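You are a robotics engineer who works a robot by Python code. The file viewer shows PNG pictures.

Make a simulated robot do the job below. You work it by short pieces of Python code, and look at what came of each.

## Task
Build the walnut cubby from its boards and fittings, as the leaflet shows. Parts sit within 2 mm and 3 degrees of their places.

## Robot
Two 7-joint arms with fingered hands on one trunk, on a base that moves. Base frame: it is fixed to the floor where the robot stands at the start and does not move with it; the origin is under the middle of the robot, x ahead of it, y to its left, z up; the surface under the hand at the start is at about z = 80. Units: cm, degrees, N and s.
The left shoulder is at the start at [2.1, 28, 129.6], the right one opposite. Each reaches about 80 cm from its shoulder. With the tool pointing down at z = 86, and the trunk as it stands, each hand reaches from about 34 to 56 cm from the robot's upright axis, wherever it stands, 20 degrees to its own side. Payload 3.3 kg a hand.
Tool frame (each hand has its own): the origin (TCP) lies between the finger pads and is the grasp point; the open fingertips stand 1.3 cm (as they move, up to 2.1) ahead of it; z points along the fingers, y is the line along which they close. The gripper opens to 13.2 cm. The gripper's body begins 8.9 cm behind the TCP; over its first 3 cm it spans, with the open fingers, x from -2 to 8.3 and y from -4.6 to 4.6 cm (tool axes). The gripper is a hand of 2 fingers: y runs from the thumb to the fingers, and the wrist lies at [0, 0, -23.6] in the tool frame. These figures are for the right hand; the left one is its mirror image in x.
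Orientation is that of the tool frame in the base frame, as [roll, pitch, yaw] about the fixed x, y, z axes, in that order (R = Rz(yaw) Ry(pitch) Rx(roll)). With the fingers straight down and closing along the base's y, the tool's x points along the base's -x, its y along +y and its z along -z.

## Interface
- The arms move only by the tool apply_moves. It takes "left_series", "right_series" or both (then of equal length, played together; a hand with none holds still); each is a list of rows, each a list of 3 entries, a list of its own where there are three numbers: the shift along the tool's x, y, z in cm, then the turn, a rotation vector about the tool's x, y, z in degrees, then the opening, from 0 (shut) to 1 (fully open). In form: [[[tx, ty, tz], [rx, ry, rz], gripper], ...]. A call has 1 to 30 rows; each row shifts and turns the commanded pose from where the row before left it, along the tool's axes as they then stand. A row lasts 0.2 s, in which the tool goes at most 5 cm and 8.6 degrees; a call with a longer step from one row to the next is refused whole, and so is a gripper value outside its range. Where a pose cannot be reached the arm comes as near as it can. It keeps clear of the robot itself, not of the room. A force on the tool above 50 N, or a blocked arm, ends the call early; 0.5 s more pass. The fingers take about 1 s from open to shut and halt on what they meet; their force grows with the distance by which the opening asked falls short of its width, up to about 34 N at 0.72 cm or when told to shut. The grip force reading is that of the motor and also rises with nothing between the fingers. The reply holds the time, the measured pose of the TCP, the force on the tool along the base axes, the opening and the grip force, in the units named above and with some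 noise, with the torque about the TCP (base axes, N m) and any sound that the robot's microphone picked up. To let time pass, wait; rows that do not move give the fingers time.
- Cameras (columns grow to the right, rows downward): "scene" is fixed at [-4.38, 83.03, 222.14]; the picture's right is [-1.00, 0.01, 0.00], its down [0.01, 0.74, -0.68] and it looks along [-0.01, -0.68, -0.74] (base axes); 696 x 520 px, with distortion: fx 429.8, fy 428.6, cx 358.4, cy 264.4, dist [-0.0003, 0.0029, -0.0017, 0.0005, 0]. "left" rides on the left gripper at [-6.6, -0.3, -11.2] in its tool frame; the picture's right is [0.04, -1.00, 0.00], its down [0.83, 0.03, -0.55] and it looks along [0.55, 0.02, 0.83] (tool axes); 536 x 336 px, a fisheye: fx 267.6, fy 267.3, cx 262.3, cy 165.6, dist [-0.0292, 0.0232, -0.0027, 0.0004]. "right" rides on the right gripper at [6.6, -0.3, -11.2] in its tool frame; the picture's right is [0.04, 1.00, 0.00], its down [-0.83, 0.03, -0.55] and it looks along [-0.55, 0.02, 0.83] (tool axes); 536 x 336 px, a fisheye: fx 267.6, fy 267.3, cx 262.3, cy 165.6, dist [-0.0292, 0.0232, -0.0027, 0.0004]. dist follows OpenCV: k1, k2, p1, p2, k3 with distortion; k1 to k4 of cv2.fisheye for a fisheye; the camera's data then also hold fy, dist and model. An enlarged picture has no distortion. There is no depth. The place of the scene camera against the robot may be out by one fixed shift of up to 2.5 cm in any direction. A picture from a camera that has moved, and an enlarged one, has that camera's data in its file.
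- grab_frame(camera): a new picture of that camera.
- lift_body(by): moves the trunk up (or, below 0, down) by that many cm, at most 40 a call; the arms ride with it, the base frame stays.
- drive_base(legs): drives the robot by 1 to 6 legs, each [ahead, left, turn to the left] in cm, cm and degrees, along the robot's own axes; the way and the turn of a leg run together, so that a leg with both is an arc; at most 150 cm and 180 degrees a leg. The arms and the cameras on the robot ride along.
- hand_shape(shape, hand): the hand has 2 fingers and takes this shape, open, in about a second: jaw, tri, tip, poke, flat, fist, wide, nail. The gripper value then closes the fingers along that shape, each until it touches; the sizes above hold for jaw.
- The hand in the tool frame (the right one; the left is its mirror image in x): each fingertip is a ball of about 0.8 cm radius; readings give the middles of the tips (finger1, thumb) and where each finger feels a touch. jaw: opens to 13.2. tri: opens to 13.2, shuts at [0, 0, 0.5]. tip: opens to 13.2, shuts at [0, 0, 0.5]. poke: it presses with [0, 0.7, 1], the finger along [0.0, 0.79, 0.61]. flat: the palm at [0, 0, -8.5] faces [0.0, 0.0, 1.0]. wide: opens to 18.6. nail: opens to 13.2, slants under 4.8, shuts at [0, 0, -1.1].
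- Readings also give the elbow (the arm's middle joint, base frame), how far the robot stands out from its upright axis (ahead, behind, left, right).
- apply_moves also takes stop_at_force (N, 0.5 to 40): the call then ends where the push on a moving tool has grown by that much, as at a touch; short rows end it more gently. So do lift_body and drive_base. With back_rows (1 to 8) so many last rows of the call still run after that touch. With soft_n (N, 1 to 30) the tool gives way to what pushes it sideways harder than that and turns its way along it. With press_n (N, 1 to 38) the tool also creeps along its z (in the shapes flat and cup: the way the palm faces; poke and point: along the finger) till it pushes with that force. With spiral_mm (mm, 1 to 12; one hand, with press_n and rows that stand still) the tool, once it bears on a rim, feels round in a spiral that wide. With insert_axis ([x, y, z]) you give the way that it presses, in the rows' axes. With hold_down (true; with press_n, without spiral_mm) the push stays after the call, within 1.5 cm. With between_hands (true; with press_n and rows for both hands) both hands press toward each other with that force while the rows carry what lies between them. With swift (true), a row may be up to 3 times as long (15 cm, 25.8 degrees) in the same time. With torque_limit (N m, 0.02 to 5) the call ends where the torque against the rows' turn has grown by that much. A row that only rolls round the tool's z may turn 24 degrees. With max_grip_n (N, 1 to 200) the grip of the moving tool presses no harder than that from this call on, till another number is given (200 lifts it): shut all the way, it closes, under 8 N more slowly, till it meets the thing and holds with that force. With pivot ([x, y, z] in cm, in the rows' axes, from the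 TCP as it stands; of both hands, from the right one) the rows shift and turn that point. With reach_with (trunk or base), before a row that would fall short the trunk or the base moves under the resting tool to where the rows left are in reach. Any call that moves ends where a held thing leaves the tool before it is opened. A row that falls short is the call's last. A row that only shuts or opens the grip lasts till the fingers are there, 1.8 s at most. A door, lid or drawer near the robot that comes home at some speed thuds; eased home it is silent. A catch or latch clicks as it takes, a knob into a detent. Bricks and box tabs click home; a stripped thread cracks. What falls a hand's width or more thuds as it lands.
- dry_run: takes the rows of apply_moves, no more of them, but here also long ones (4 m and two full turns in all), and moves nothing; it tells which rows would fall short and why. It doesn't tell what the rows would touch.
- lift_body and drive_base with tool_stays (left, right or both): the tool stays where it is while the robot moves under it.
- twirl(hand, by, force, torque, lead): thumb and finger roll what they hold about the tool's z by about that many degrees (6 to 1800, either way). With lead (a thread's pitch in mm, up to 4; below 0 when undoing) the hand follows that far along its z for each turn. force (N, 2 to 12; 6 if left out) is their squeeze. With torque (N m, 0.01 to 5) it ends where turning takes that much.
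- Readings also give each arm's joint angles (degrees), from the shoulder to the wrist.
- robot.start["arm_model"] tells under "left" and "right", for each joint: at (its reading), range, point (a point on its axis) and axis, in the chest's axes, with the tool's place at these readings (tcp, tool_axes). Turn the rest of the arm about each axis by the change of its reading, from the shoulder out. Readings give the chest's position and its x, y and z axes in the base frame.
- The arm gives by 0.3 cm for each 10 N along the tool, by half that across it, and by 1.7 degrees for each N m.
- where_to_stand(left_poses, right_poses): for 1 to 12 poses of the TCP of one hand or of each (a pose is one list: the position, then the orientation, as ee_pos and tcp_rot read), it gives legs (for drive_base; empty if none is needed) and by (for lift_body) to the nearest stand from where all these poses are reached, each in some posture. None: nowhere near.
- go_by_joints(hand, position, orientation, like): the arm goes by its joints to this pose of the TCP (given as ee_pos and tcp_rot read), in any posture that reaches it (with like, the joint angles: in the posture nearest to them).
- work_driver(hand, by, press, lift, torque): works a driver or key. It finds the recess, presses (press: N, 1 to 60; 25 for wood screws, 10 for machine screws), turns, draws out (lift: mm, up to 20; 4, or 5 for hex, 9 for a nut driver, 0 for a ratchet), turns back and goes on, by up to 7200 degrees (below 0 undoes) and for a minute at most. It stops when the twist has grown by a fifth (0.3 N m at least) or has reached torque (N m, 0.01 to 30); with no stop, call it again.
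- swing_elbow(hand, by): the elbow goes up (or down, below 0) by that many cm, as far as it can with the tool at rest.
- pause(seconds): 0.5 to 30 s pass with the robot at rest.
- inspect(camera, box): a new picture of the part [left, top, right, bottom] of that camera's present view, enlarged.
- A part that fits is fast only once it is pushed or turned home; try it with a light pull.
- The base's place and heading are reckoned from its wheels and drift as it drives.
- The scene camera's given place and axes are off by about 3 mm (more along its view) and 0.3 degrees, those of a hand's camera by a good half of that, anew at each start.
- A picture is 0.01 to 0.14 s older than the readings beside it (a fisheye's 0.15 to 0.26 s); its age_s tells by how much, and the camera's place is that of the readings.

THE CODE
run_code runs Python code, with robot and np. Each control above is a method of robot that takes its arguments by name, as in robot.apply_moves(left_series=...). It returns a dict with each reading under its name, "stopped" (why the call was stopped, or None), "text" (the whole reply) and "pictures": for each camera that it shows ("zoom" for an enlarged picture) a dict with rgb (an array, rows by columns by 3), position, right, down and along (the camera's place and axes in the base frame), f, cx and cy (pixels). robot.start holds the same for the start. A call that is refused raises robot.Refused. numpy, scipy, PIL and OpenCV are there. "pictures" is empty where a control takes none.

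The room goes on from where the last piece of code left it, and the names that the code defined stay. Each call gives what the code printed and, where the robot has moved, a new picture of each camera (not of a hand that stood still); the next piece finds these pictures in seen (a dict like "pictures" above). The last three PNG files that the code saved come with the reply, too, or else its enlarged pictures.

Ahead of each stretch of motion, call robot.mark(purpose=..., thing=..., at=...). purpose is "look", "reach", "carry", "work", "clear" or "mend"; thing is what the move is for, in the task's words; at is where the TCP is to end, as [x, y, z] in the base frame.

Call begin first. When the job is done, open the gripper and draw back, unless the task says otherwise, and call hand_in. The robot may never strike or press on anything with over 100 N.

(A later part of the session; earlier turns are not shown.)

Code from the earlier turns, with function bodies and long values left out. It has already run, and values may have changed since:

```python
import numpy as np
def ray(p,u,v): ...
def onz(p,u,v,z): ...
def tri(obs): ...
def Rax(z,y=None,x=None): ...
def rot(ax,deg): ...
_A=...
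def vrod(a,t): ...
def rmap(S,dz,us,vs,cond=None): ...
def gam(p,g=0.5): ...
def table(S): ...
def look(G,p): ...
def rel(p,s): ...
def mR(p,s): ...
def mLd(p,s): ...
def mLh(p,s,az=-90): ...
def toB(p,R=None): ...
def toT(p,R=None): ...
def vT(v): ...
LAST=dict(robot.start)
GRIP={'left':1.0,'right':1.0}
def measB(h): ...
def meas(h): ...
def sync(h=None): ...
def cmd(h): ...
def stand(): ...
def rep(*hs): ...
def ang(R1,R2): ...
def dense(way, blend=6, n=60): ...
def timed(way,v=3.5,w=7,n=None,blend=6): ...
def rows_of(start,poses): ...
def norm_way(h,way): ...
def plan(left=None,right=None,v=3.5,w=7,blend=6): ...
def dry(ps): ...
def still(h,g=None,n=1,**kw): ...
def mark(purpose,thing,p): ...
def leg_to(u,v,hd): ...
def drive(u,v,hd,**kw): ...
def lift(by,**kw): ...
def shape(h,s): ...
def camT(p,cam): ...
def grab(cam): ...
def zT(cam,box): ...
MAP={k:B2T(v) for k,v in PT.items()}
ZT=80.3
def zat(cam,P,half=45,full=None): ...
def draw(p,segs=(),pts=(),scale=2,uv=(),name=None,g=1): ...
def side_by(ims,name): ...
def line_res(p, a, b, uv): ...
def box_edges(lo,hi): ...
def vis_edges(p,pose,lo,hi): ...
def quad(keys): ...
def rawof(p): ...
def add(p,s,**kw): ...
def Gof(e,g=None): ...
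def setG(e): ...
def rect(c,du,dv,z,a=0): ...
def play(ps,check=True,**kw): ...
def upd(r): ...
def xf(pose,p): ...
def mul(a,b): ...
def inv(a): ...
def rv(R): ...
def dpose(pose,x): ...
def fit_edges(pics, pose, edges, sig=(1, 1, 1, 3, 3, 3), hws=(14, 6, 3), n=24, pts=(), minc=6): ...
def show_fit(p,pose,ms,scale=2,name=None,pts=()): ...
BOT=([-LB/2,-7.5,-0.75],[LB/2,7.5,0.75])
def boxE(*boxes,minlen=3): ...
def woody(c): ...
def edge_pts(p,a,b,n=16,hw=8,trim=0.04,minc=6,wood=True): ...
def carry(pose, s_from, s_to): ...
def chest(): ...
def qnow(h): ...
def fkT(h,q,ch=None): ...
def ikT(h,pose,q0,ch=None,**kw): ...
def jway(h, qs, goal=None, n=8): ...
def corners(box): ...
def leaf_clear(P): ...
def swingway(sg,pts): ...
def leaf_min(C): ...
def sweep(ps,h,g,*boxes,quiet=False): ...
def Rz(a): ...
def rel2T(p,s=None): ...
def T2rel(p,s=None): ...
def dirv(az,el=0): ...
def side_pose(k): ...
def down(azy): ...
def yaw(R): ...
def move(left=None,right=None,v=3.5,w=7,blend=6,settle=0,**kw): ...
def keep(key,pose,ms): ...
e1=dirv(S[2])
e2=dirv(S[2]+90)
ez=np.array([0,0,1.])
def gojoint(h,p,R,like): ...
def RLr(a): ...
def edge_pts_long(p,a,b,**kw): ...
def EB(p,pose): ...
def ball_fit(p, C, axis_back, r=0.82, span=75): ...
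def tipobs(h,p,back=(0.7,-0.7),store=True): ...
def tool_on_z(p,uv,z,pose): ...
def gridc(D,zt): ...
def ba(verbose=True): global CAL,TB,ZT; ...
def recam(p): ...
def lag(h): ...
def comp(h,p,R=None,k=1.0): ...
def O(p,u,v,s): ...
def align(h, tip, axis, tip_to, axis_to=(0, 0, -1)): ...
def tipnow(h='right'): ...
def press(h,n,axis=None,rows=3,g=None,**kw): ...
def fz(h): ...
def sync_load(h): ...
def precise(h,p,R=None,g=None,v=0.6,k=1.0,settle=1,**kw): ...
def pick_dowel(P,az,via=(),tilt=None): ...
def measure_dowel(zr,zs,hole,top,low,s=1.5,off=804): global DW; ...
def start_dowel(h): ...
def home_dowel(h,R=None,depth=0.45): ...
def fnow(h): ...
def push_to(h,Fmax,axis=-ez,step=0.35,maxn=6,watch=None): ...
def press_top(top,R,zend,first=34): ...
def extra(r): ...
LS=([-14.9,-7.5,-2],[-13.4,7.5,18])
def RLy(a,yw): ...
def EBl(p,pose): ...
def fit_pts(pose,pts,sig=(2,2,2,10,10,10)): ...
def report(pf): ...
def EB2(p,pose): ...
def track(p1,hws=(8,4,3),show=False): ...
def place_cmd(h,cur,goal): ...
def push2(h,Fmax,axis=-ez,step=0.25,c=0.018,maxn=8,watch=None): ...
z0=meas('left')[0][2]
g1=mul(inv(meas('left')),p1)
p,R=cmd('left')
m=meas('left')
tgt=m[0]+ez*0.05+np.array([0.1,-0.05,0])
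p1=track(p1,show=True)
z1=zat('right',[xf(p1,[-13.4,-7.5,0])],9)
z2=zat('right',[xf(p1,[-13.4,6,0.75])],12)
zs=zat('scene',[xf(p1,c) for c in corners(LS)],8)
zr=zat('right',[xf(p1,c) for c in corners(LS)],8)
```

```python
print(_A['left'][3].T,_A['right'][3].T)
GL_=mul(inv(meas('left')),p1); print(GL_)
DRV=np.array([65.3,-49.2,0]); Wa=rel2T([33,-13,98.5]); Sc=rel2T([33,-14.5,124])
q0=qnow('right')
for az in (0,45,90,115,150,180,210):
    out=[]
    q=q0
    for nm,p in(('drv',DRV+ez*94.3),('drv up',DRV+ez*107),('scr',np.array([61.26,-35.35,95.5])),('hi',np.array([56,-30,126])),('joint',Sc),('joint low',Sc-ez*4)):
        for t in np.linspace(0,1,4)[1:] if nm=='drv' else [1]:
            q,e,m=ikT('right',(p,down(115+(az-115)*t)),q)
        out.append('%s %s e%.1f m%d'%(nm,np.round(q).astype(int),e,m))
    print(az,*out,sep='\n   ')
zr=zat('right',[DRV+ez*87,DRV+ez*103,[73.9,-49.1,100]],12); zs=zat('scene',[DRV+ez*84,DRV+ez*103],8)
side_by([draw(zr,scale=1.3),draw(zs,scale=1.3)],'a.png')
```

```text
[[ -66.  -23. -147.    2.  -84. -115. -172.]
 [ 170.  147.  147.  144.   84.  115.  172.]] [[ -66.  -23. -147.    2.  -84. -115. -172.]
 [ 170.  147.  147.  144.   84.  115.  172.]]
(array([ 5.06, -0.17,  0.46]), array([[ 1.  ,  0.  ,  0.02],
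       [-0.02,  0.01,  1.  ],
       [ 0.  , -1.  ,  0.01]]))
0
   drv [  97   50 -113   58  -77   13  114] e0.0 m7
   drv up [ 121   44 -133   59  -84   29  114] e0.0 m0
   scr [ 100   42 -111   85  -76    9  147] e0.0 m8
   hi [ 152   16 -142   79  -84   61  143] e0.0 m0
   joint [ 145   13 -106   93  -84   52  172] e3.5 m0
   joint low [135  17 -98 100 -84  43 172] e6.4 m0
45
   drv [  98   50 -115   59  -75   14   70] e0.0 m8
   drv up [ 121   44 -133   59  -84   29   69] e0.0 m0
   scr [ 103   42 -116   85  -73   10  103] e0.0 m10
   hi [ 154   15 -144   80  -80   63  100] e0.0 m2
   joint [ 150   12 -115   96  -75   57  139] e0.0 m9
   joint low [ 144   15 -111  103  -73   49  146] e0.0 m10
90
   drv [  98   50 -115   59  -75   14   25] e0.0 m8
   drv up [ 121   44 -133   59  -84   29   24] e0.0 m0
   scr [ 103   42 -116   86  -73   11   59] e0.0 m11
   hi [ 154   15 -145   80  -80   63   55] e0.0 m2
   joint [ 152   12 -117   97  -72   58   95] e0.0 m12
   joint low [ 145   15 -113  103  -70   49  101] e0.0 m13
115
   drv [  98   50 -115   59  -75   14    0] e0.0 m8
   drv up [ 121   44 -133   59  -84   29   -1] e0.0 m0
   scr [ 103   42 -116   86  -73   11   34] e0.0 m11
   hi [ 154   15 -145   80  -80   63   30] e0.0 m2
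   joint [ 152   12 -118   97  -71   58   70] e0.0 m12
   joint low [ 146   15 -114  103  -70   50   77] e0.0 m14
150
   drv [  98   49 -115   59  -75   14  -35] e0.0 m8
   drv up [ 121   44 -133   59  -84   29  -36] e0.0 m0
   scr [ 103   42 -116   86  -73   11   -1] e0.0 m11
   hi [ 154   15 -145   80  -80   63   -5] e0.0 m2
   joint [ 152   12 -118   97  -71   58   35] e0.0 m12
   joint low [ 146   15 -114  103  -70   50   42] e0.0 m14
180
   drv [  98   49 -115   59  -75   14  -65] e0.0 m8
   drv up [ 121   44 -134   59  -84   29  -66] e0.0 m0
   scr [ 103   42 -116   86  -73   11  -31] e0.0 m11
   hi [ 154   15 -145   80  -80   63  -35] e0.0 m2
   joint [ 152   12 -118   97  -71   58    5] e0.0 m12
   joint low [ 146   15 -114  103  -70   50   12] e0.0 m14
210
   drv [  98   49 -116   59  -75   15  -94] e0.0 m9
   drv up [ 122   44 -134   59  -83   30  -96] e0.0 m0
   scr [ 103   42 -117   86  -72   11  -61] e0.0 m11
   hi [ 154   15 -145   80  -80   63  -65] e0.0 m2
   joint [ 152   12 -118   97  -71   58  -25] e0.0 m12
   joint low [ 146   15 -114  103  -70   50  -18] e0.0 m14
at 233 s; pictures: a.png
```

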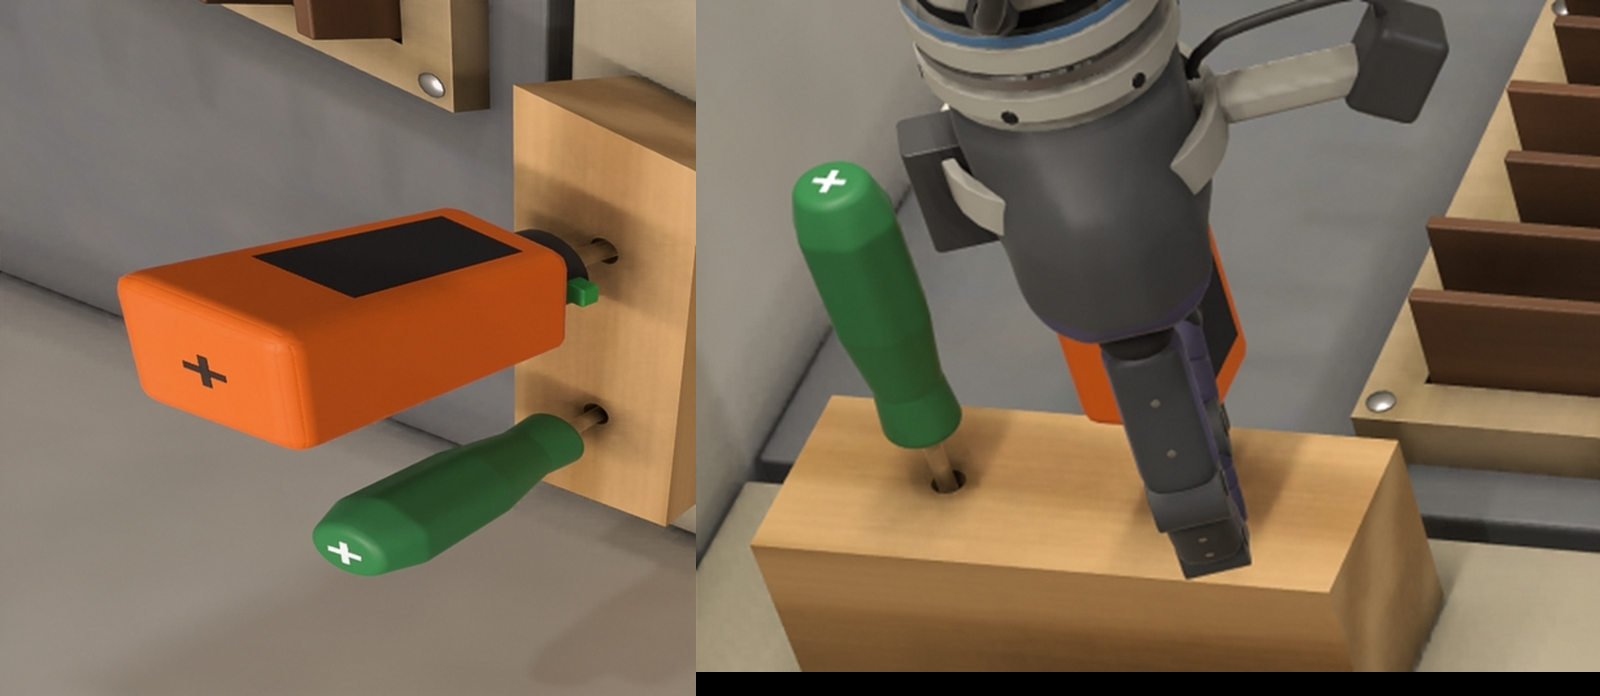

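```python
k=1.3; ZRD=zr
top=[onz(zr,u/k,v/k,102.8) for u,v in((118,275),(300,333),(305,450),(140,397),(205,371))]; print(np.round(top,2)); print('hole',onz(zr,603/k,250/k,87.1))
def onplane(p,u,v,n,d):
    o,r_=ray(p,u,v); n=np.array(n,float); return o+r_*(d-n@o)/(n@r_)
print('pad',np.round([onplane(zr,u/k,v/k,[1,0,0],63.3) for u,v in((253,257),(443,216),(520,248),(355,296))],2))
Ra=mul((np.zeros(3),np.c_[-ez,e2,e1]),inv((np.zeros(3),GL_[1])))[1]     # tool rotation that stands the bottom plumb, left end up
print(Ra,RLr(90))
p0,R0=cmd('left'); zA=ZT+13.4+GL_[0][0]
Wa=rel2T([33,-13,zA]); print(Wa)
wayL1=[(p0+ez*1.6,R0)]
wayL2=[(p0+[0.3,-0.8,5.5],RLy(-76,18)),((42.5,20,99.5),RLy(-40,14)),((44,10,102),RLy(10,8)),((45,-2,103),RLy(60,3)),((Wa[0],Wa[1]+3.5,zA+3.2),Ra),(Wa+ez*1.0,Ra)]
Rdv=down(180); pre=np.array([65.2,-46.5,105.0])
wayR=[((56,-33,112),down(150),0.3),(pre,Rdv,0.45)]
ps=plan(left=wayL1+wayL2,right=wayR,v=3.5,w=8,blend=4); dry(ps); C=sweep(ps,'left',GL_,BOT,LS)
Cc=C.reshape(len(ps['left']),16,3)
for i in range(0,len(Cc),2):
    rl=np.array([T2rel(c) for c in Cc[i]]); j=rl[:,0].argmin(); jj=Cc[i,:,2].argmin(); print(i,'low',Cc[i,jj].round(1),'nearest rel',rl[j].round(1),'top %.1f'%Cc[i,:,2].max(),'R',ps['right'][i][0].round(0))
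```

```text
[[ 62.98 -50.79 102.8 ]
 [ 62.58 -46.73 102.8 ]
 [ 66.68 -47.05 102.8 ]
 [ 66.91 -51.02 102.8 ]
 [ 65.1  -49.23 102.8 ]]
hole [ 65.31 -49.29  87.1 ]
pad [[ 63.3  -50.79  99.48]
 [ 63.3  -50.74  93.05]
 [ 63.3  -48.34  92.96]
 [ 63.3  -48.28  99.39]]
[[ 0.02  0.96  0.27]
 [ 0.01  0.27 -0.96]
 [-1.    0.02 -0.  ]] [[ 0.    0.97  0.26]
 [ 0.    0.26 -0.97]
 [-1.    0.    0.  ]]
[ 46.19 -15.9   98.51]
dry(27): every row is in reach
left fingertips at the last pose, as now bent (base frame): [[45.5, -22.5, 99.6], [43.0, -22.8, 99.5]]
right fingertips at the last pose, as now bent (base frame): [[58.2, -54.8, 104.8], [58.9, -54.9, 104.9]]
sweep lo [ 19.86 -24.11  81.02] hi [ 65.59  34.17 122.97] leaf 9.7
0 low [46.3 20.6 81. ] nearest rel [18.7 29.7 81.1] top 109.3 R [ 49. -23. 115.]
2 low [44.6 18.6 84.4] nearest rel [17.2 28.7 88.8] top 112.7 R [ 50. -24. 114.]
4 low [42.9 15.3 87. ] nearest rel [16.7 27.  96.5] top 113.5 R [ 51. -26. 114.]
6 low [41.5 11.8 89.9] nearest rel [ 17.7  25.4 103.7] top 112.6 R [ 53. -28. 113.]
8 low [40.   8.2 92.8] nearest rel [ 19.7  23.8 110.1] top 110.9 R [ 54. -30. 113.]
10 low [38.7  4.6 95.7] nearest rel [ 22.8  21.8 115.2] top 115.7 R [ 55. -32. 112.]
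12 low [38.   1.2 99. ] nearest rel [ 26.8  20.  119.3] top 119.3 R [ 56. -34. 112.]
14 low [63.4  8.8 96.6] nearest rel [ 26.6  17.6 102.6] top 122.0 R [ 58. -36. 111.]
16 low [61.8  4.  92.4] nearest rel [ 26.6  14.3 105.6] top 123.0 R [ 59. -38. 110.]
18 low [59.  -1.2 89. ] nearest rel [ 27.3  11.  108.3] top 122.5 R [ 60. -40. 109.]
20 low [55.5 -6.8 86.4] nearest rel [ 28.5   7.6 110.5] top 120.4 R [ 62. -42. 108.]
22 low [ 51.5 -13.6  84.3] nearest rel [ 30.1   2.6 111.4] top 116.4 R [ 63. -44. 107.]
24 low [ 47.7 -20.7  82.8] nearest rel [ 31.6 -18.1 111.1] top 111.3 R [ 65. -45. 106.]
26 low [ 47.5 -23.8  81.1] nearest rel [ 30.9 -20.9 109.4] top 109.4 R [ 65. -46. 105.]
at 235 s; pictures: scene
```

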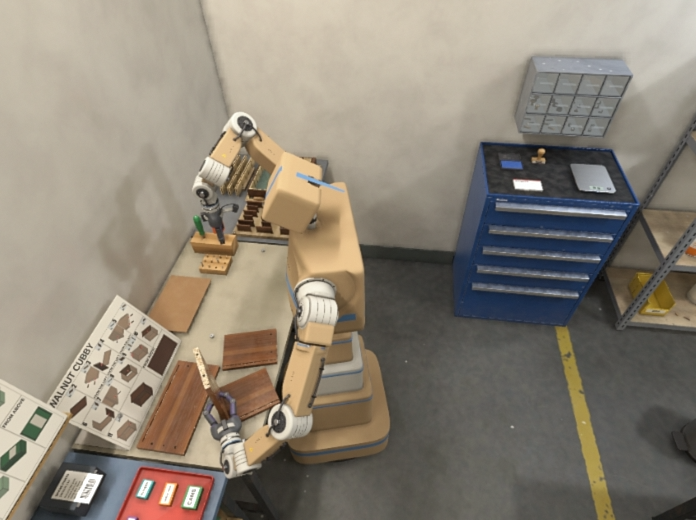

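```python
mark('work','left side joint (pull test)',wayL1[0][0])
move(left=wayL1,v=1.0,settle=2); F=vT(LAST.get('left_mean force',LAST['left_wrist_force'])); print('pull test',F)
assert F[2]<-5.3
mark('carry','bottom with the left side',Wa)
r_=move(left=wayL2,right=wayR,v=3.5,w=8,blend=4); rep('left','right')
r_=move(left=[(Wa-ez*0.35,Ra)],v=0.35,stop_at_force=7,settle=1); rep('left')
PBo=mul(meas('left'),GL_)
s=grab('scene'); r=grab('right')
P=[xf(PBo,c) for b in(BOT,LS) for c in corners(b)]
zs=zat('scene',P,8)
draw(zs,[(xf(PBo,a),xf(PBo,b)) for a,b in boxE(BOT,LS)(zs,PBo)],scale=1.6,name='a.png'); draw(r,scale=2,name='r.png')
```

```text
pull test [ 0.08 -0.22 -6.81]
L p [ 46.24 -15.98  99.48] z [0.269, -0.963, 0.001] y [0.963, 0.269, 0.021] | lag [ 0.05 -0.07 -0.03] [-0.2  0.1 -0.1] | F [-0.2 -0.2 -6.4] M [-0.04  0.24  0.01] open 1.13 grip 33.9 q [ 23   4 -37  80 -54  10 104]
R p [ 65.04 -46.32 105.2 ] z [0.003, -0.002, -1.0] y [-1.0, 0.001, -0.003] | lag [-0.16  0.18  0.2 ] [-0.1 -0.2 -0.1] | F [-0.5  0.   0.4] M [-0.02  0.01  0.02] open 5.81 grip 0.0 q [ 126   43 -141   74  -73   31  -50]
t 243.5 stand [ 10.94 -11.96  15.12 127.3 ] stopped None
>> stopped in row 7 (left hand): the force on the tool changed by as much as was asked; the commanded pose now lies on the row's line, as far along as the tool got
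L p [ 46.36 -15.81  98.63] z [0.271, -0.963, 0.001] y [0.962, 0.271, 0.023] | lag [0. 0. 0.] [0. 0. 0.] | F [-0.2  0.4 -4.6] M [-0.02  0.26 -0.01] open 1.13 grip 34.0 q [ 24   4 -38  78 -53  12 102]
t 245.4 stand [ 10.94 -11.96  15.12 127.29] stopped stopped in row 7 (left hand): the force on the tool changed by as much as was asked; the commanded pose now lies on the row's line, as far along as the tool got
at 245 s; pictures: scene, right, left, a.png, r.png
```

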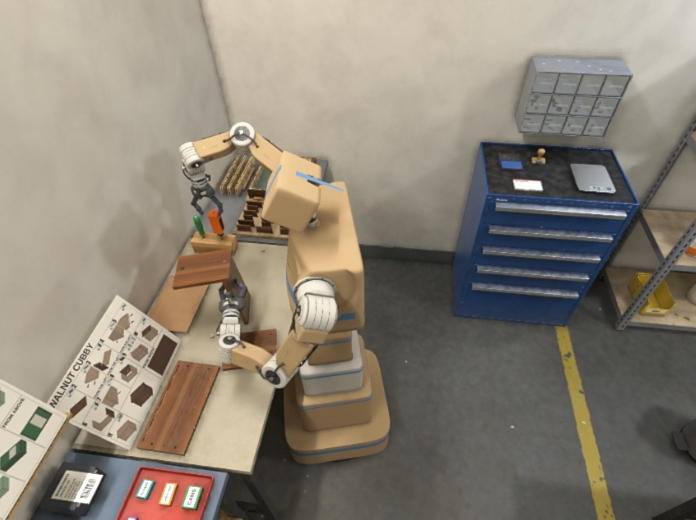

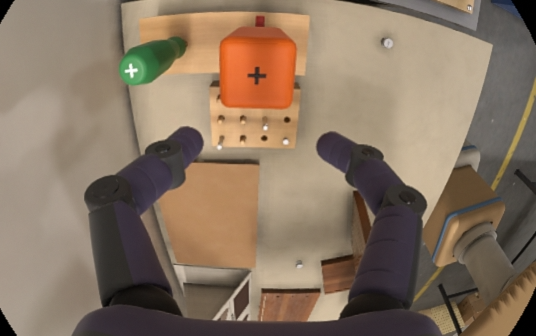

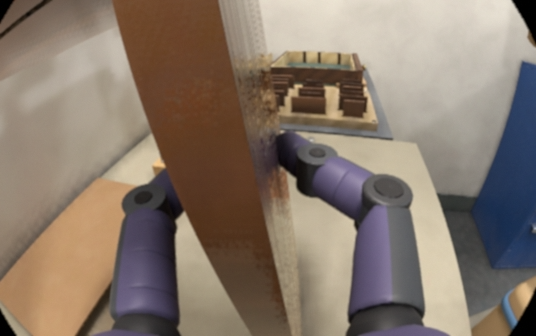

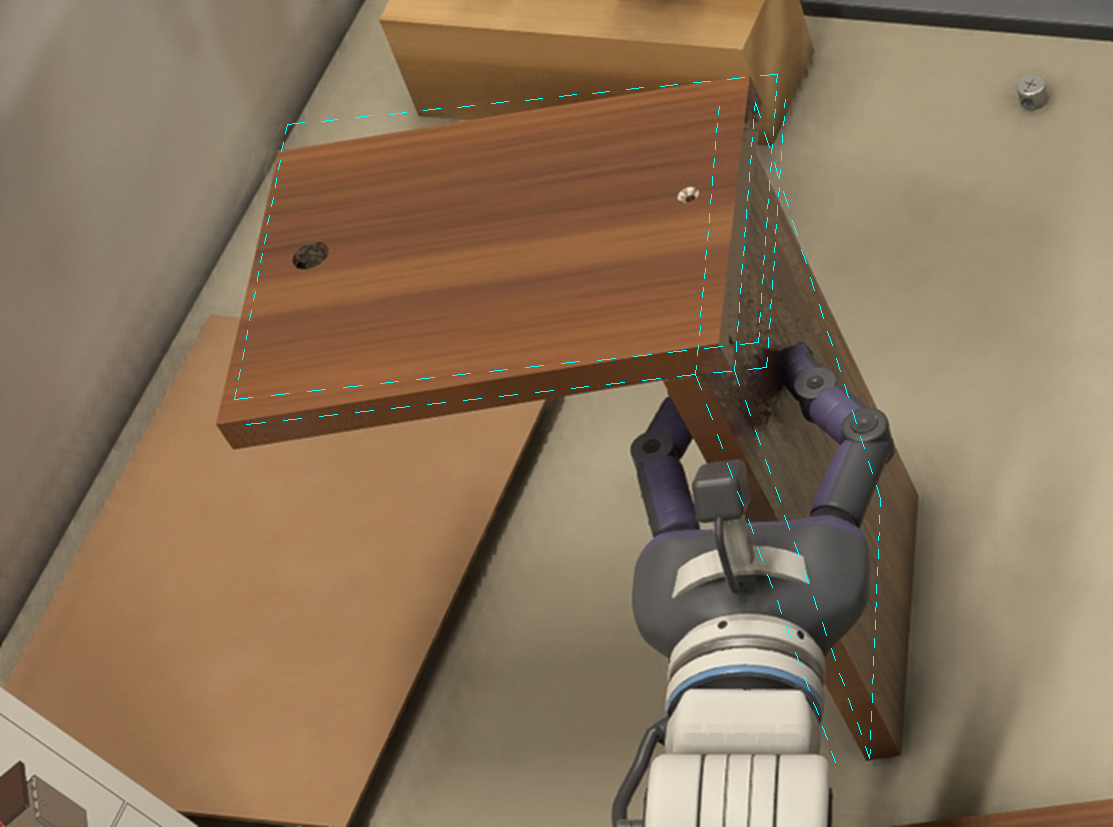

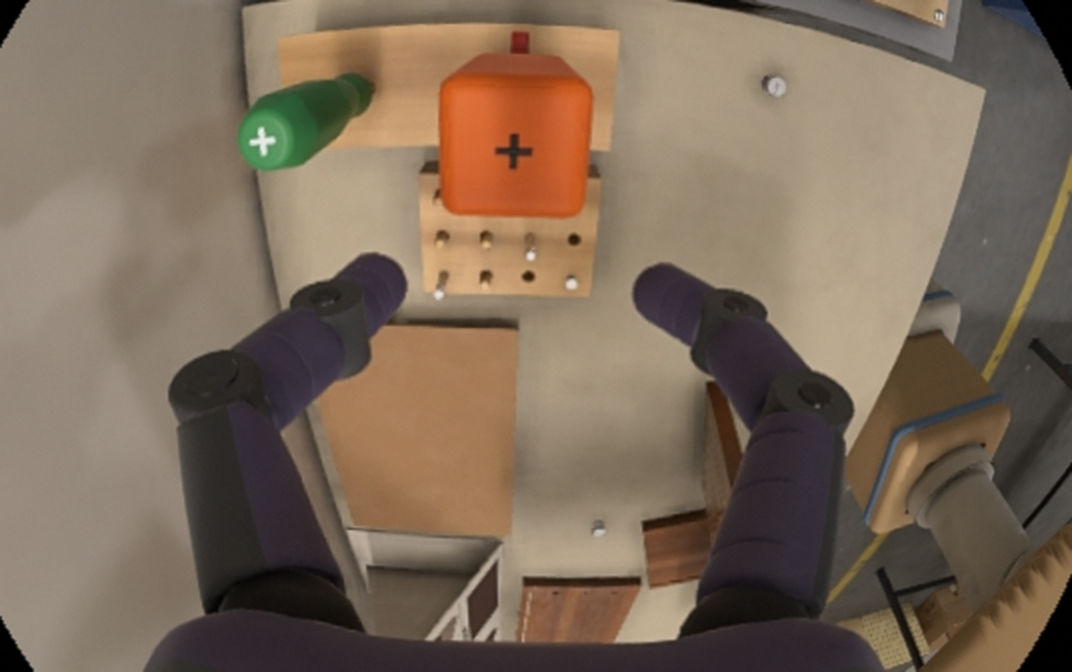

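```python
k=1.6
pts=[(zs,(-14.9,-7.5,-2),(750/k,77/k)),(zs,(-14.9,7.5,-2),(721/k,344/k)),(zs,(-14.9,7.5,18),(218/k,423/k)),(zs,(-14.9,-7.5,18),(277/k,152/k)),(zs,(13.4,7.5,-.75),(901/k,754/k)),(zs,(13.4,7.5,.75),(870/k,759/k)),(zs,(13.4,-7.5,-.75),(918/k,496/k)),(zs,(-14.9,-1,0),(688/k,195/k))]
p1=fit_pts(PBo,pts,sig=(1,1,1,10,10,10))
RA_=np.c_[-ez,e2,e1]
def repA(p1,Rn=RA_): print('centre',p1[0],'tilt',rv(p1[1]@Rn.T),'about e1,e2,z',np.c_[e1,e2,ez].T@rv(p1[1]@Rn.T),'in hand',mul(inv(meas('left')),p1)[0])
repA(p1)
def EB3(p,pose):
    if p['cam']=='left': return [(np.array([-11.,7.5,s]),np.array([-2.,7.5,s])) for s in(-0.75,0.75)]
    return boxE(BOT,LS)(p,pose)
zs=zat('scene',P,10); l=grab('left')
p1,ms=fit_edges([zs],p1,EB3,sig=(.2,.2,.2,2,2,2),hws=(10,5,3)); repA(p1)
side_by([show_fit(zs,p1,ms,1.3),draw(l,[(xf(p1,a),xf(p1,b)) for a,b in EB3(l,p1)],scale=1.3)],'a.png')
print('foot',[xf(p1,[13.4,y,z_]) for y in(-7.5,7.5) for z_ in(-.75,.75)])
```

```text
pts res [-0.  -1.1 -0.5 -0.7 -0.3  1.4  1.2  0.3  0.2  0.3 -1.1  0.6 -0.2 -0.8  0.7 -0.1]
centre [ 46.3  -16.47  93.36] tilt [-1.29  5.71 -1.21] about e1,e2,z [ 0.24  5.85 -1.21] in hand [ 5.26 -0.36  0.61]
fit: d [-0.16  0.26  0.29 -0.08  0.07 -0.22] sd [0.03 0.05 0.06 0.06 0.03 0.05] inliers 185/186
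centre [ 46.13 -16.22  93.66] tilt [-1.36  5.78 -1.43] about e1,e2,z [ 0.19  5.93 -1.43] in hand [ 4.97 -0.44  0.32]
foot [array([ 45.82, -23.98,  80.39]), array([ 47.27, -23.63,  80.24]), array([42.29, -9.4 , 80.42]), array([43.74, -9.05, 80.27])]
at 245 s; pictures: a.png
```

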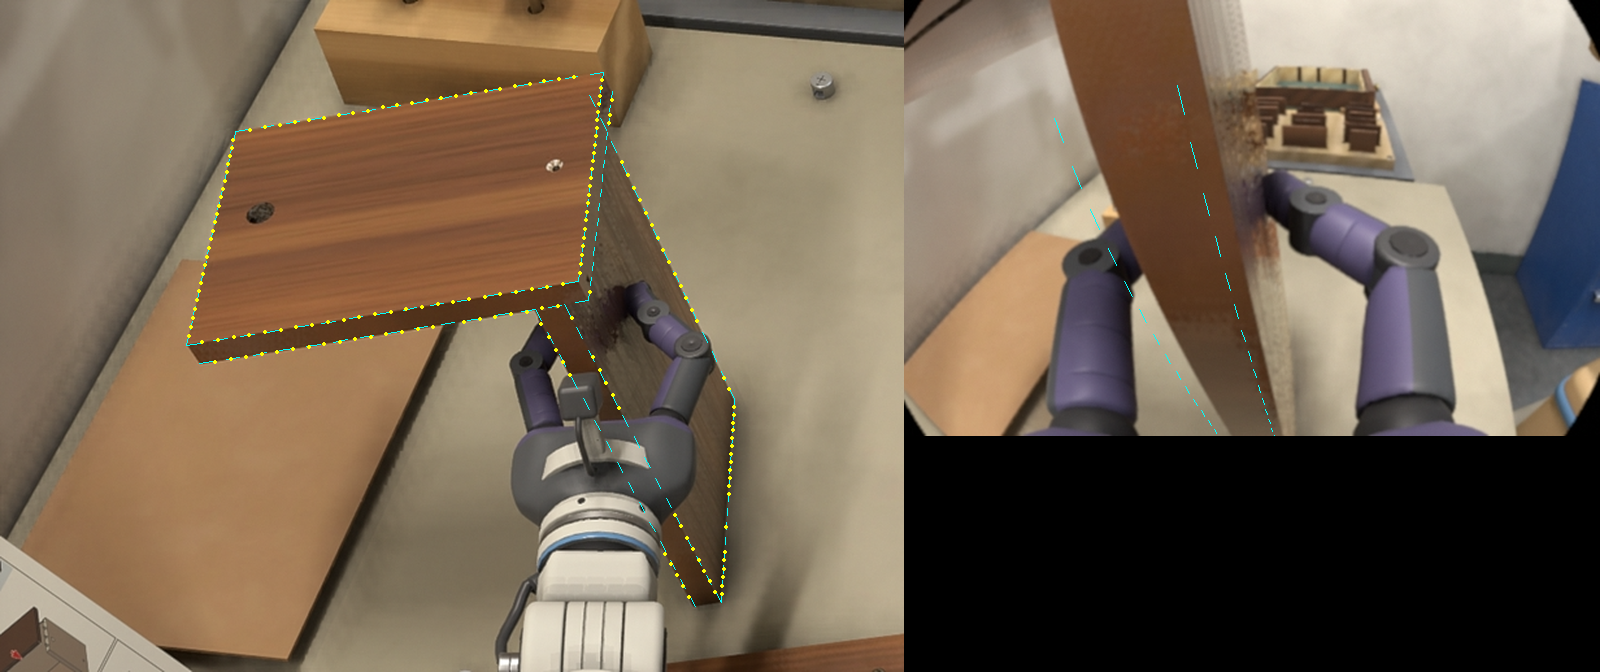

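```python
z1=zT('right',[200,0,320,120]); z2=zat('right',[MAP['scr1']],10); z3=zat('scene',[DRV+ez*86,DRV+ez*103],6)
side_by([draw(z1,scale=1.5),draw(z2,scale=1.5,pts=[MAP['scr1']])],'a.png'); draw(z3,scale=1.5,name='b.png'); print(MAP['scr1'],z1['rgb'].shape,z2['rgb'].shape)
```

```text
[ 61.26 -35.35  83.94] (536, 536, 3) (536, 536, 3)
at 245 s; pictures: a.png, b.png
```

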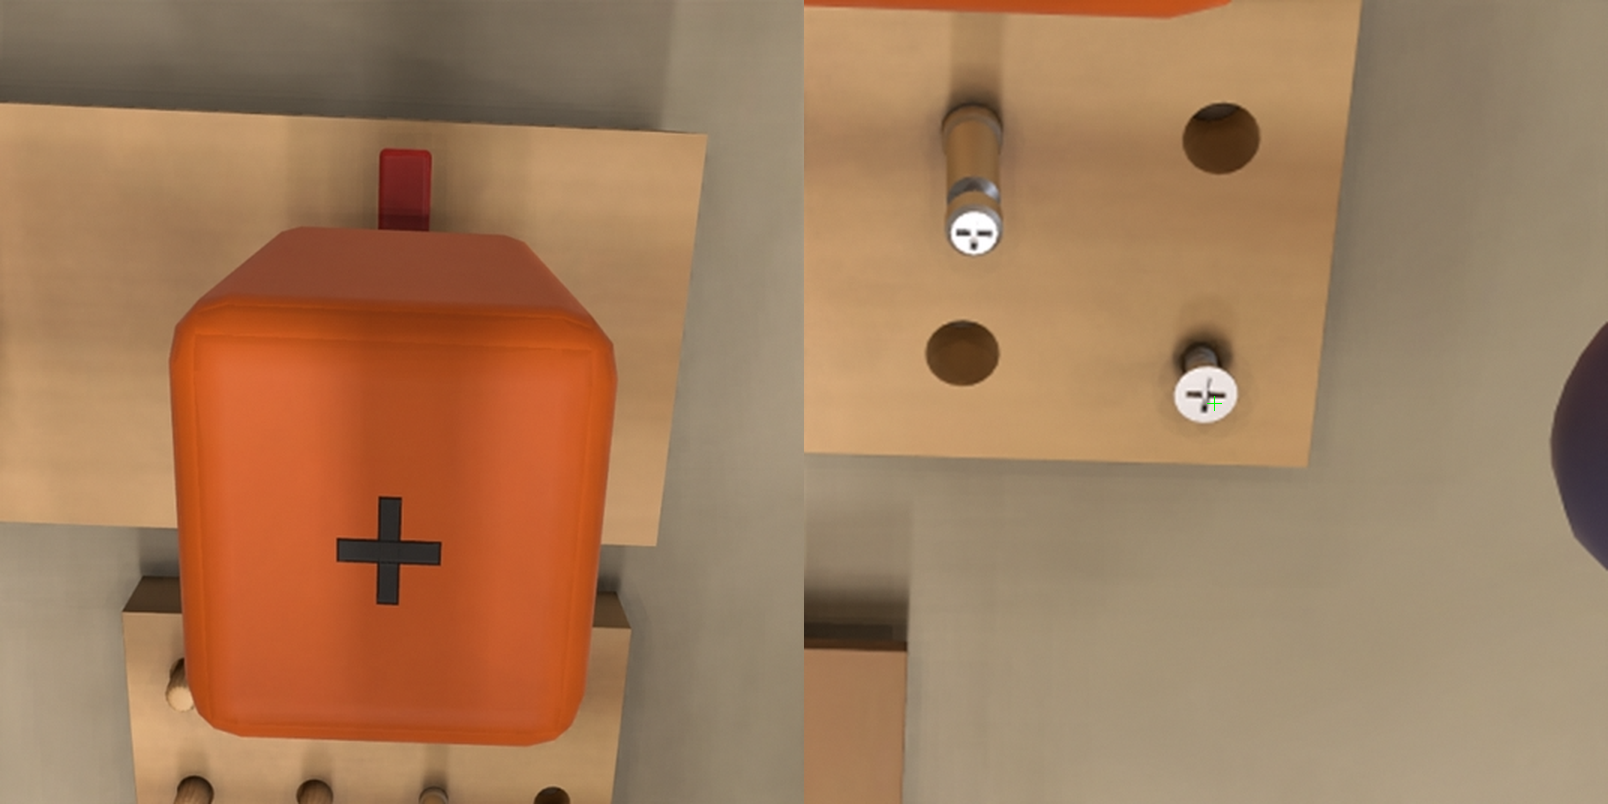

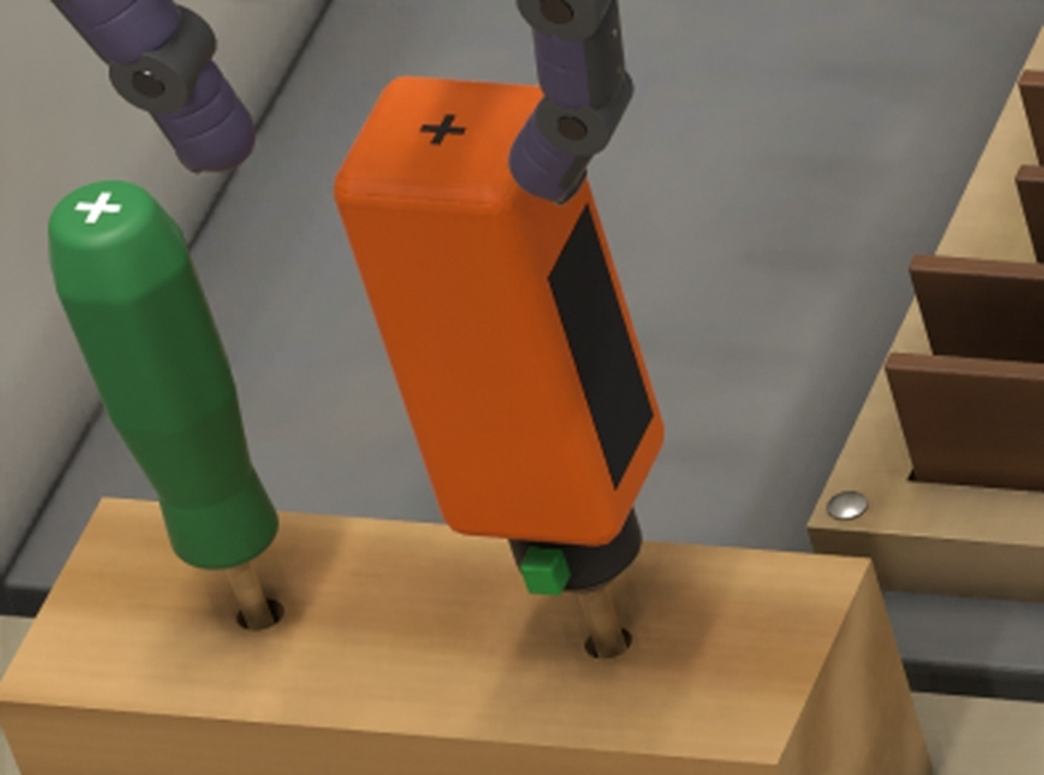

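```python
print('top',tri([O(z1,389,551,1.5),O(ZRD,205,371,1.3),O(z3,442,129,1.5)]),tri([O(z1,389,551,1.5),O(ZRD,205,371,1.3)]))
print('hole',tri([O(ZRD,603,250,1.3),O(z3,607,642,1.5)]))
tp=tri([O(z1,389,551,1.5),O(ZRD,205,371,1.3),O(z3,442,129,1.5)])[0]
print('width',[onz(z1,u/1.5,v/1.5,tp[2]-0.4).round(2) for u,v in((171,372),(616,385),(186,690),(585,700),(400,302),(390,742))])
print('red end',onz(z1,405/1.5,150/1.5,91.9),'body foot',onz(z1,405/1.5,231/1.5,92.9))
print('screw',onz(z2,(1206-804)/1.5,394/1.5,83.94),'its hole',onz(z2,(1201-804)/1.5,361/1.5,83.07),'empty holes',onz(z2,(962-804)/1.5,353/1.5,83.07),onz(z2,(1221-804)/1.5,138/1.5,83.07))
```

```text
top (array([ 65.41, -49.5 , 102.53]), [0.048, 0.05, 0.003]) (array([ 65.41, -49.5 , 102.53]), [0.049, 0.049])
hole (array([ 65.54, -49.54,  86.71]), [0.007, 0.007])
width [array([ 67.49, -50.89, 102.13]), array([ 63.41, -50.93, 102.13]), array([ 67.51, -47.89, 102.13]), array([ 63.38, -47.94, 102.13]), array([ 65.41, -51.53, 102.13]), array([ 65.39, -47.41, 102.13])]
red end [ 65.47 -52.45  91.9 ] body foot [ 65.43 -51.49  92.9 ]
screw [ 61.37 -35.48  83.94] its hole [ 61.37 -35.47  83.07] empty holes [ 64.36 -35.47  83.07] [ 61.39 -38.48  83.07]
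at 245 s; pictures: none, as the robot has not moved
```

```python
DRV=np.array([65.42,-49.5,102.53]); Rdv=down(90)
pl,Rl=cmd('left'); gl=mul(inv(meas('left')),p1)
mark('reach','electric driver',DRV-ez*8.4)
ps=plan(left=[(pl-ez*0.3,Rl),(pl-ez*0.35-e1*2.0,Rl)],right=[(DRV+ez*2.3,Rdv,0.45)],v=1.0,w=8,blend=0.2)
for h in ps: ps[h]+=[ps[h][-1]]
play(ps); rep('left','right')
p1=mul((meas('left')[0],Rl),GL_)
zs=zat('scene',[xf(p1,c) for b in(BOT,LS) for c in corners(b)],10); l=grab('left')
p1,ms=fit_edges([zs],p1,EB3,sig=(.3,.3,.1,2,2,2),hws=(16,8,3)); repA(p1)
r=grab('right')
side_by([show_fit(zs,p1,ms,1.3),draw(r,pts=[DRV],scale=1.6)],'a.png')
```

```text
L p [ 44.55 -16.48  98.56] z [0.273, -0.962, 0.006] y [0.962, 0.273, 0.034] | lag [ 0.11 -0.15  0.28] [-0.1 -0.7  0.1] | F [0.3 1.3 3.8] M [-0.01 -0.01  0.03] open 1.13 grip 34.3 q [ 20   5 -38  82 -53  10 101]
R p [ 65.16 -49.43 105.09] z [0.0, -0.003, -1.0] y [-0.002, 1.0, -0.003] | lag [-0.26  0.07  0.26] [-0.2 -0.   0.1] | F [ 0.2  0.  -0.5] M [ 0.02 -0.04 -0.04] open 5.81 grip 0.0 q [ 122   47 -132   66  -81   26   28]
t 248.5 stand [ 10.94 -11.96  15.12 127.35] stopped None
fit: d [ 0.17  0.15  0.04  0.04  0.29 -1.09] sd [0.03 0.06 0.06 0.08 0.04 0.07] inliers 153/163
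centre [ 44.79 -16.79  93.55] tilt [-0.1   0.25 -1.11] about e1,e2,z [-0.03  0.27 -1.11] in hand [ 5.02 -0.02  0.34]
at 249 s; pictures: scene, right, left, a.png
```

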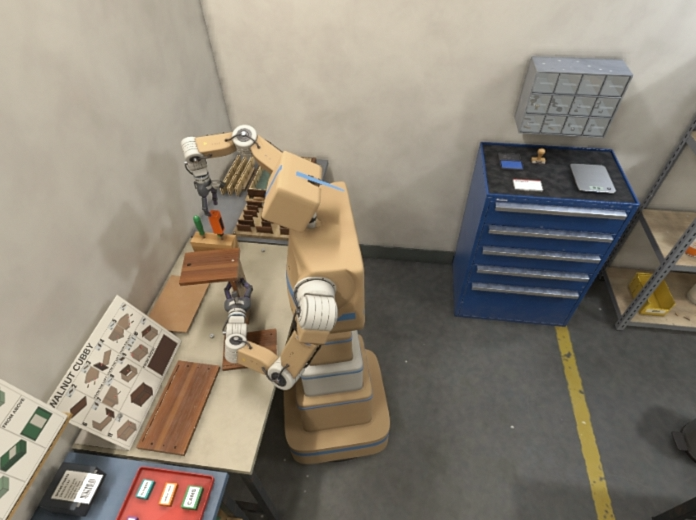

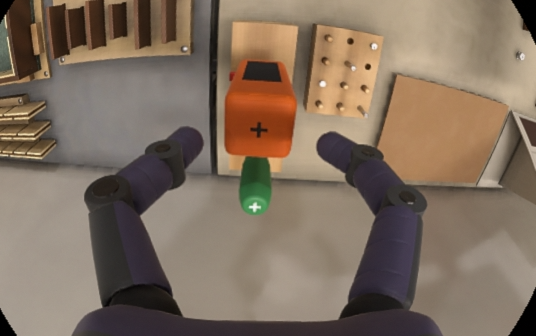

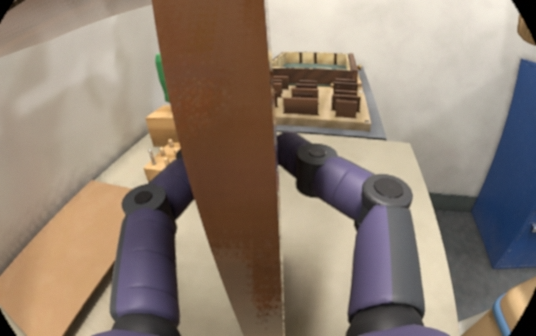

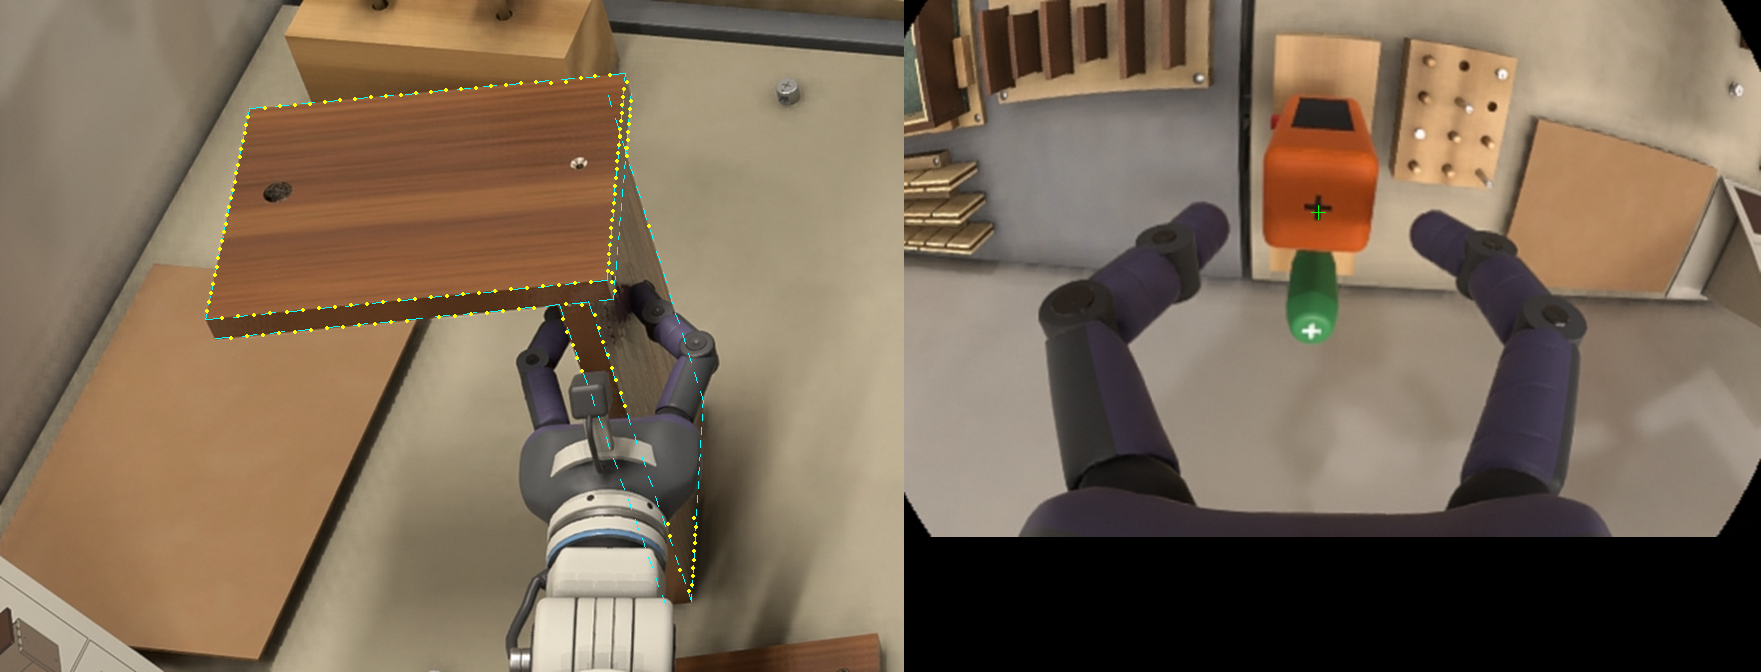

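```python
ASM=p1
z4=zT('right',[232,104,288,160]); draw(z4,pts=[DRV],scale=1,name='z4.png')
tgt=np.array([65.33,-49.5,95.2]); q,Q=comp('right',tgt,Rdv,k=0.7)
move(right=[(q,Q,0.42)],v=2.5,settle=1); print(meas('right')[0]-tgt)
q,Q=comp('right',tgt-ez*1.4,Rdv,k=1.0)
r_=move(right=[(q,Q,0.40)],v=0.25,stop_at_force=3.5); rep('right')
r=grab('right'); zs=zat('scene',[DRV-ez*16,DRV+ez*3],6); side_by([draw(r,scale=1.6),draw(zs,scale=1.2)],'a.png')
```

```text
[-0.11 -0.03  0.01]
R p [ 65.47 -49.47  94.05] z [-0.005, -0.002, -1.0] y [0.005, 1.0, -0.002] | lag [-0.15  0.05  0.44] [-0.4  0.  -0.3] | F [-0.7  0.   0. ] M [-0.01  0.01  0.03] open 5.31 grip 0.0 q [ 105   49 -129   65  -68   20   33]
t 252.3 stand [ 10.94 -11.96  15.12 127.35] stopped None
at 252 s; pictures: scene, right, z4.png, a.png
```

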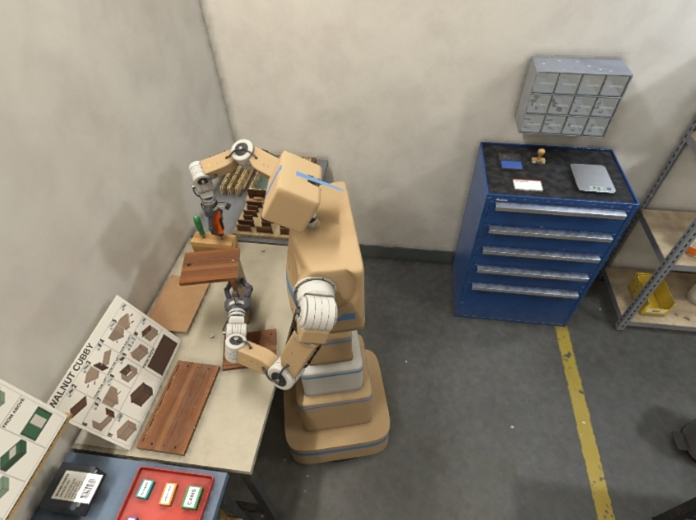

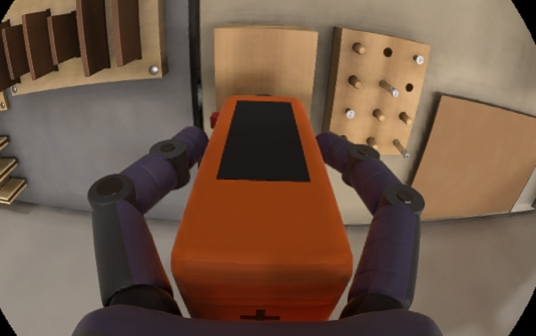

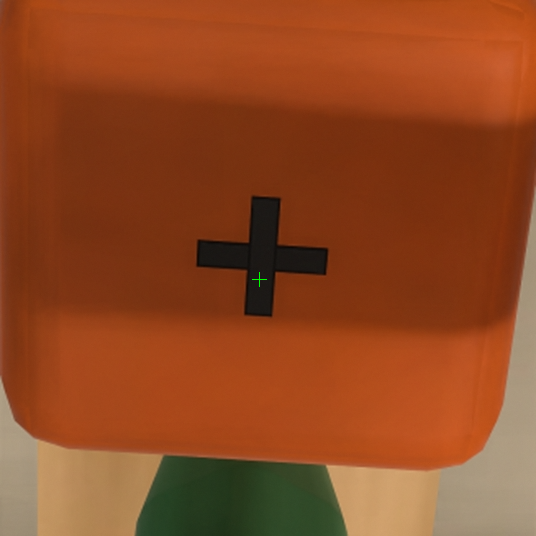

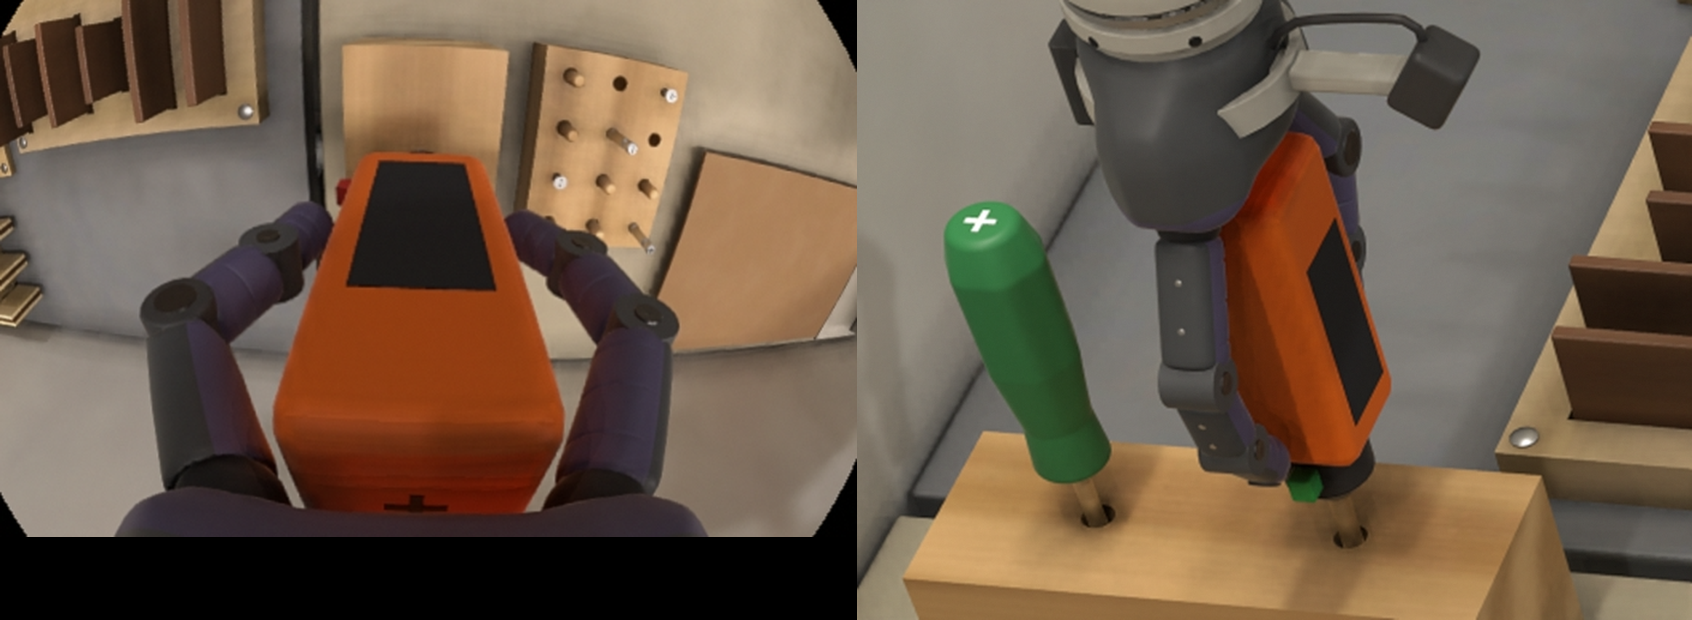

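```python
m=meas('right')
print('plus in tool',xf(inv(m),onz(r,416/1.6,506/1.6,102.53)),'from above',onz(z4,262,257,102.53))
pad=[xf(inv(m),onplane(r,u/1.6,v/1.6,[1,0,0],63.3)) for u,v in((348,286),(495,290),(379,162),(464,165))]; print(np.round(pad,2))
```

```text
plus in tool [ 0.36 -0.12 -8.48] from above [ 65.23 -49.49 102.53]
[[ 2.19 -1.37 -5.34]
 [ 2.2   1.18 -5.34]
 [ 2.16 -1.35  0.98]
 [ 2.17  1.22  0.96]]
at 252 s; pictures: none, as the robot has not moved
```

```python
p,R=cmd('right')
play({'right':[(p+[-0.15,0,0],R,0.33),(p+[-0.15,0,0],R,0.0),(p+[-0.15,0,0],R,0.0),(p+[-0.15,0,0],R,0.0)]},check=False,max_grip_n=200); rep('right'); print(LAST.get('right_touch'))
GRASP_DRV=meas('right')
p,R=cmd('right'); mark('carry','electric driver',p+ez*8)
move(right=[(p+ez*8,R)],v=2.0,settle=2); rep('right'); print(LAST.get('right_touch'))
m=meas('right'); tp=xf(m,[0.2,0,11])
zr=zT('right',[232,50,296,114]); zs=zat('scene',[xf(m,[0,0,3]),xf(m,[0,0,15])],5)
side_by([draw(zr,scale=1.5),draw(zs,scale=1.5)],'a.png')
```

```text
R p [ 65.31 -49.44  93.99] z [-0.007, -0.003, -1.0] y [0.003, 1.0, -0.003] | lag [-0.15  0.08  0.38] [-0.5  0.1 -0.2] | F [ 0.2 -0.1 -0.1] M [0. 0. 0.] open 3.87 grip 34.1 q [ 105   49 -129   66  -68   20   33]
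t 253.7 stand [ 10.94 -11.96  15.12 127.34] stopped None
[[-0.01, 2.09, 0.46], [0.0, -2.03, 0.38]]
R p [ 65.35 -49.28 101.93] z [-0.005, -0.002, -1.0] y [0.005, 1.0, -0.002] | lag [-0.12  0.25  0.32] [-0.4  0.  -0.3] | F [ 0.2  0.4 -3. ] M [ 0.01 -0.02 -0.03] open 3.84 grip 34.4 q [ 116   48 -128   66  -80   23   30]
t 255.4 stand [ 10.94 -11.96  15.12 127.34] stopped None
[[-0.06, 2.15, 0.39], [0.06, -2.1, 0.41]]
at 255 s; pictures: scene, right, a.png
```

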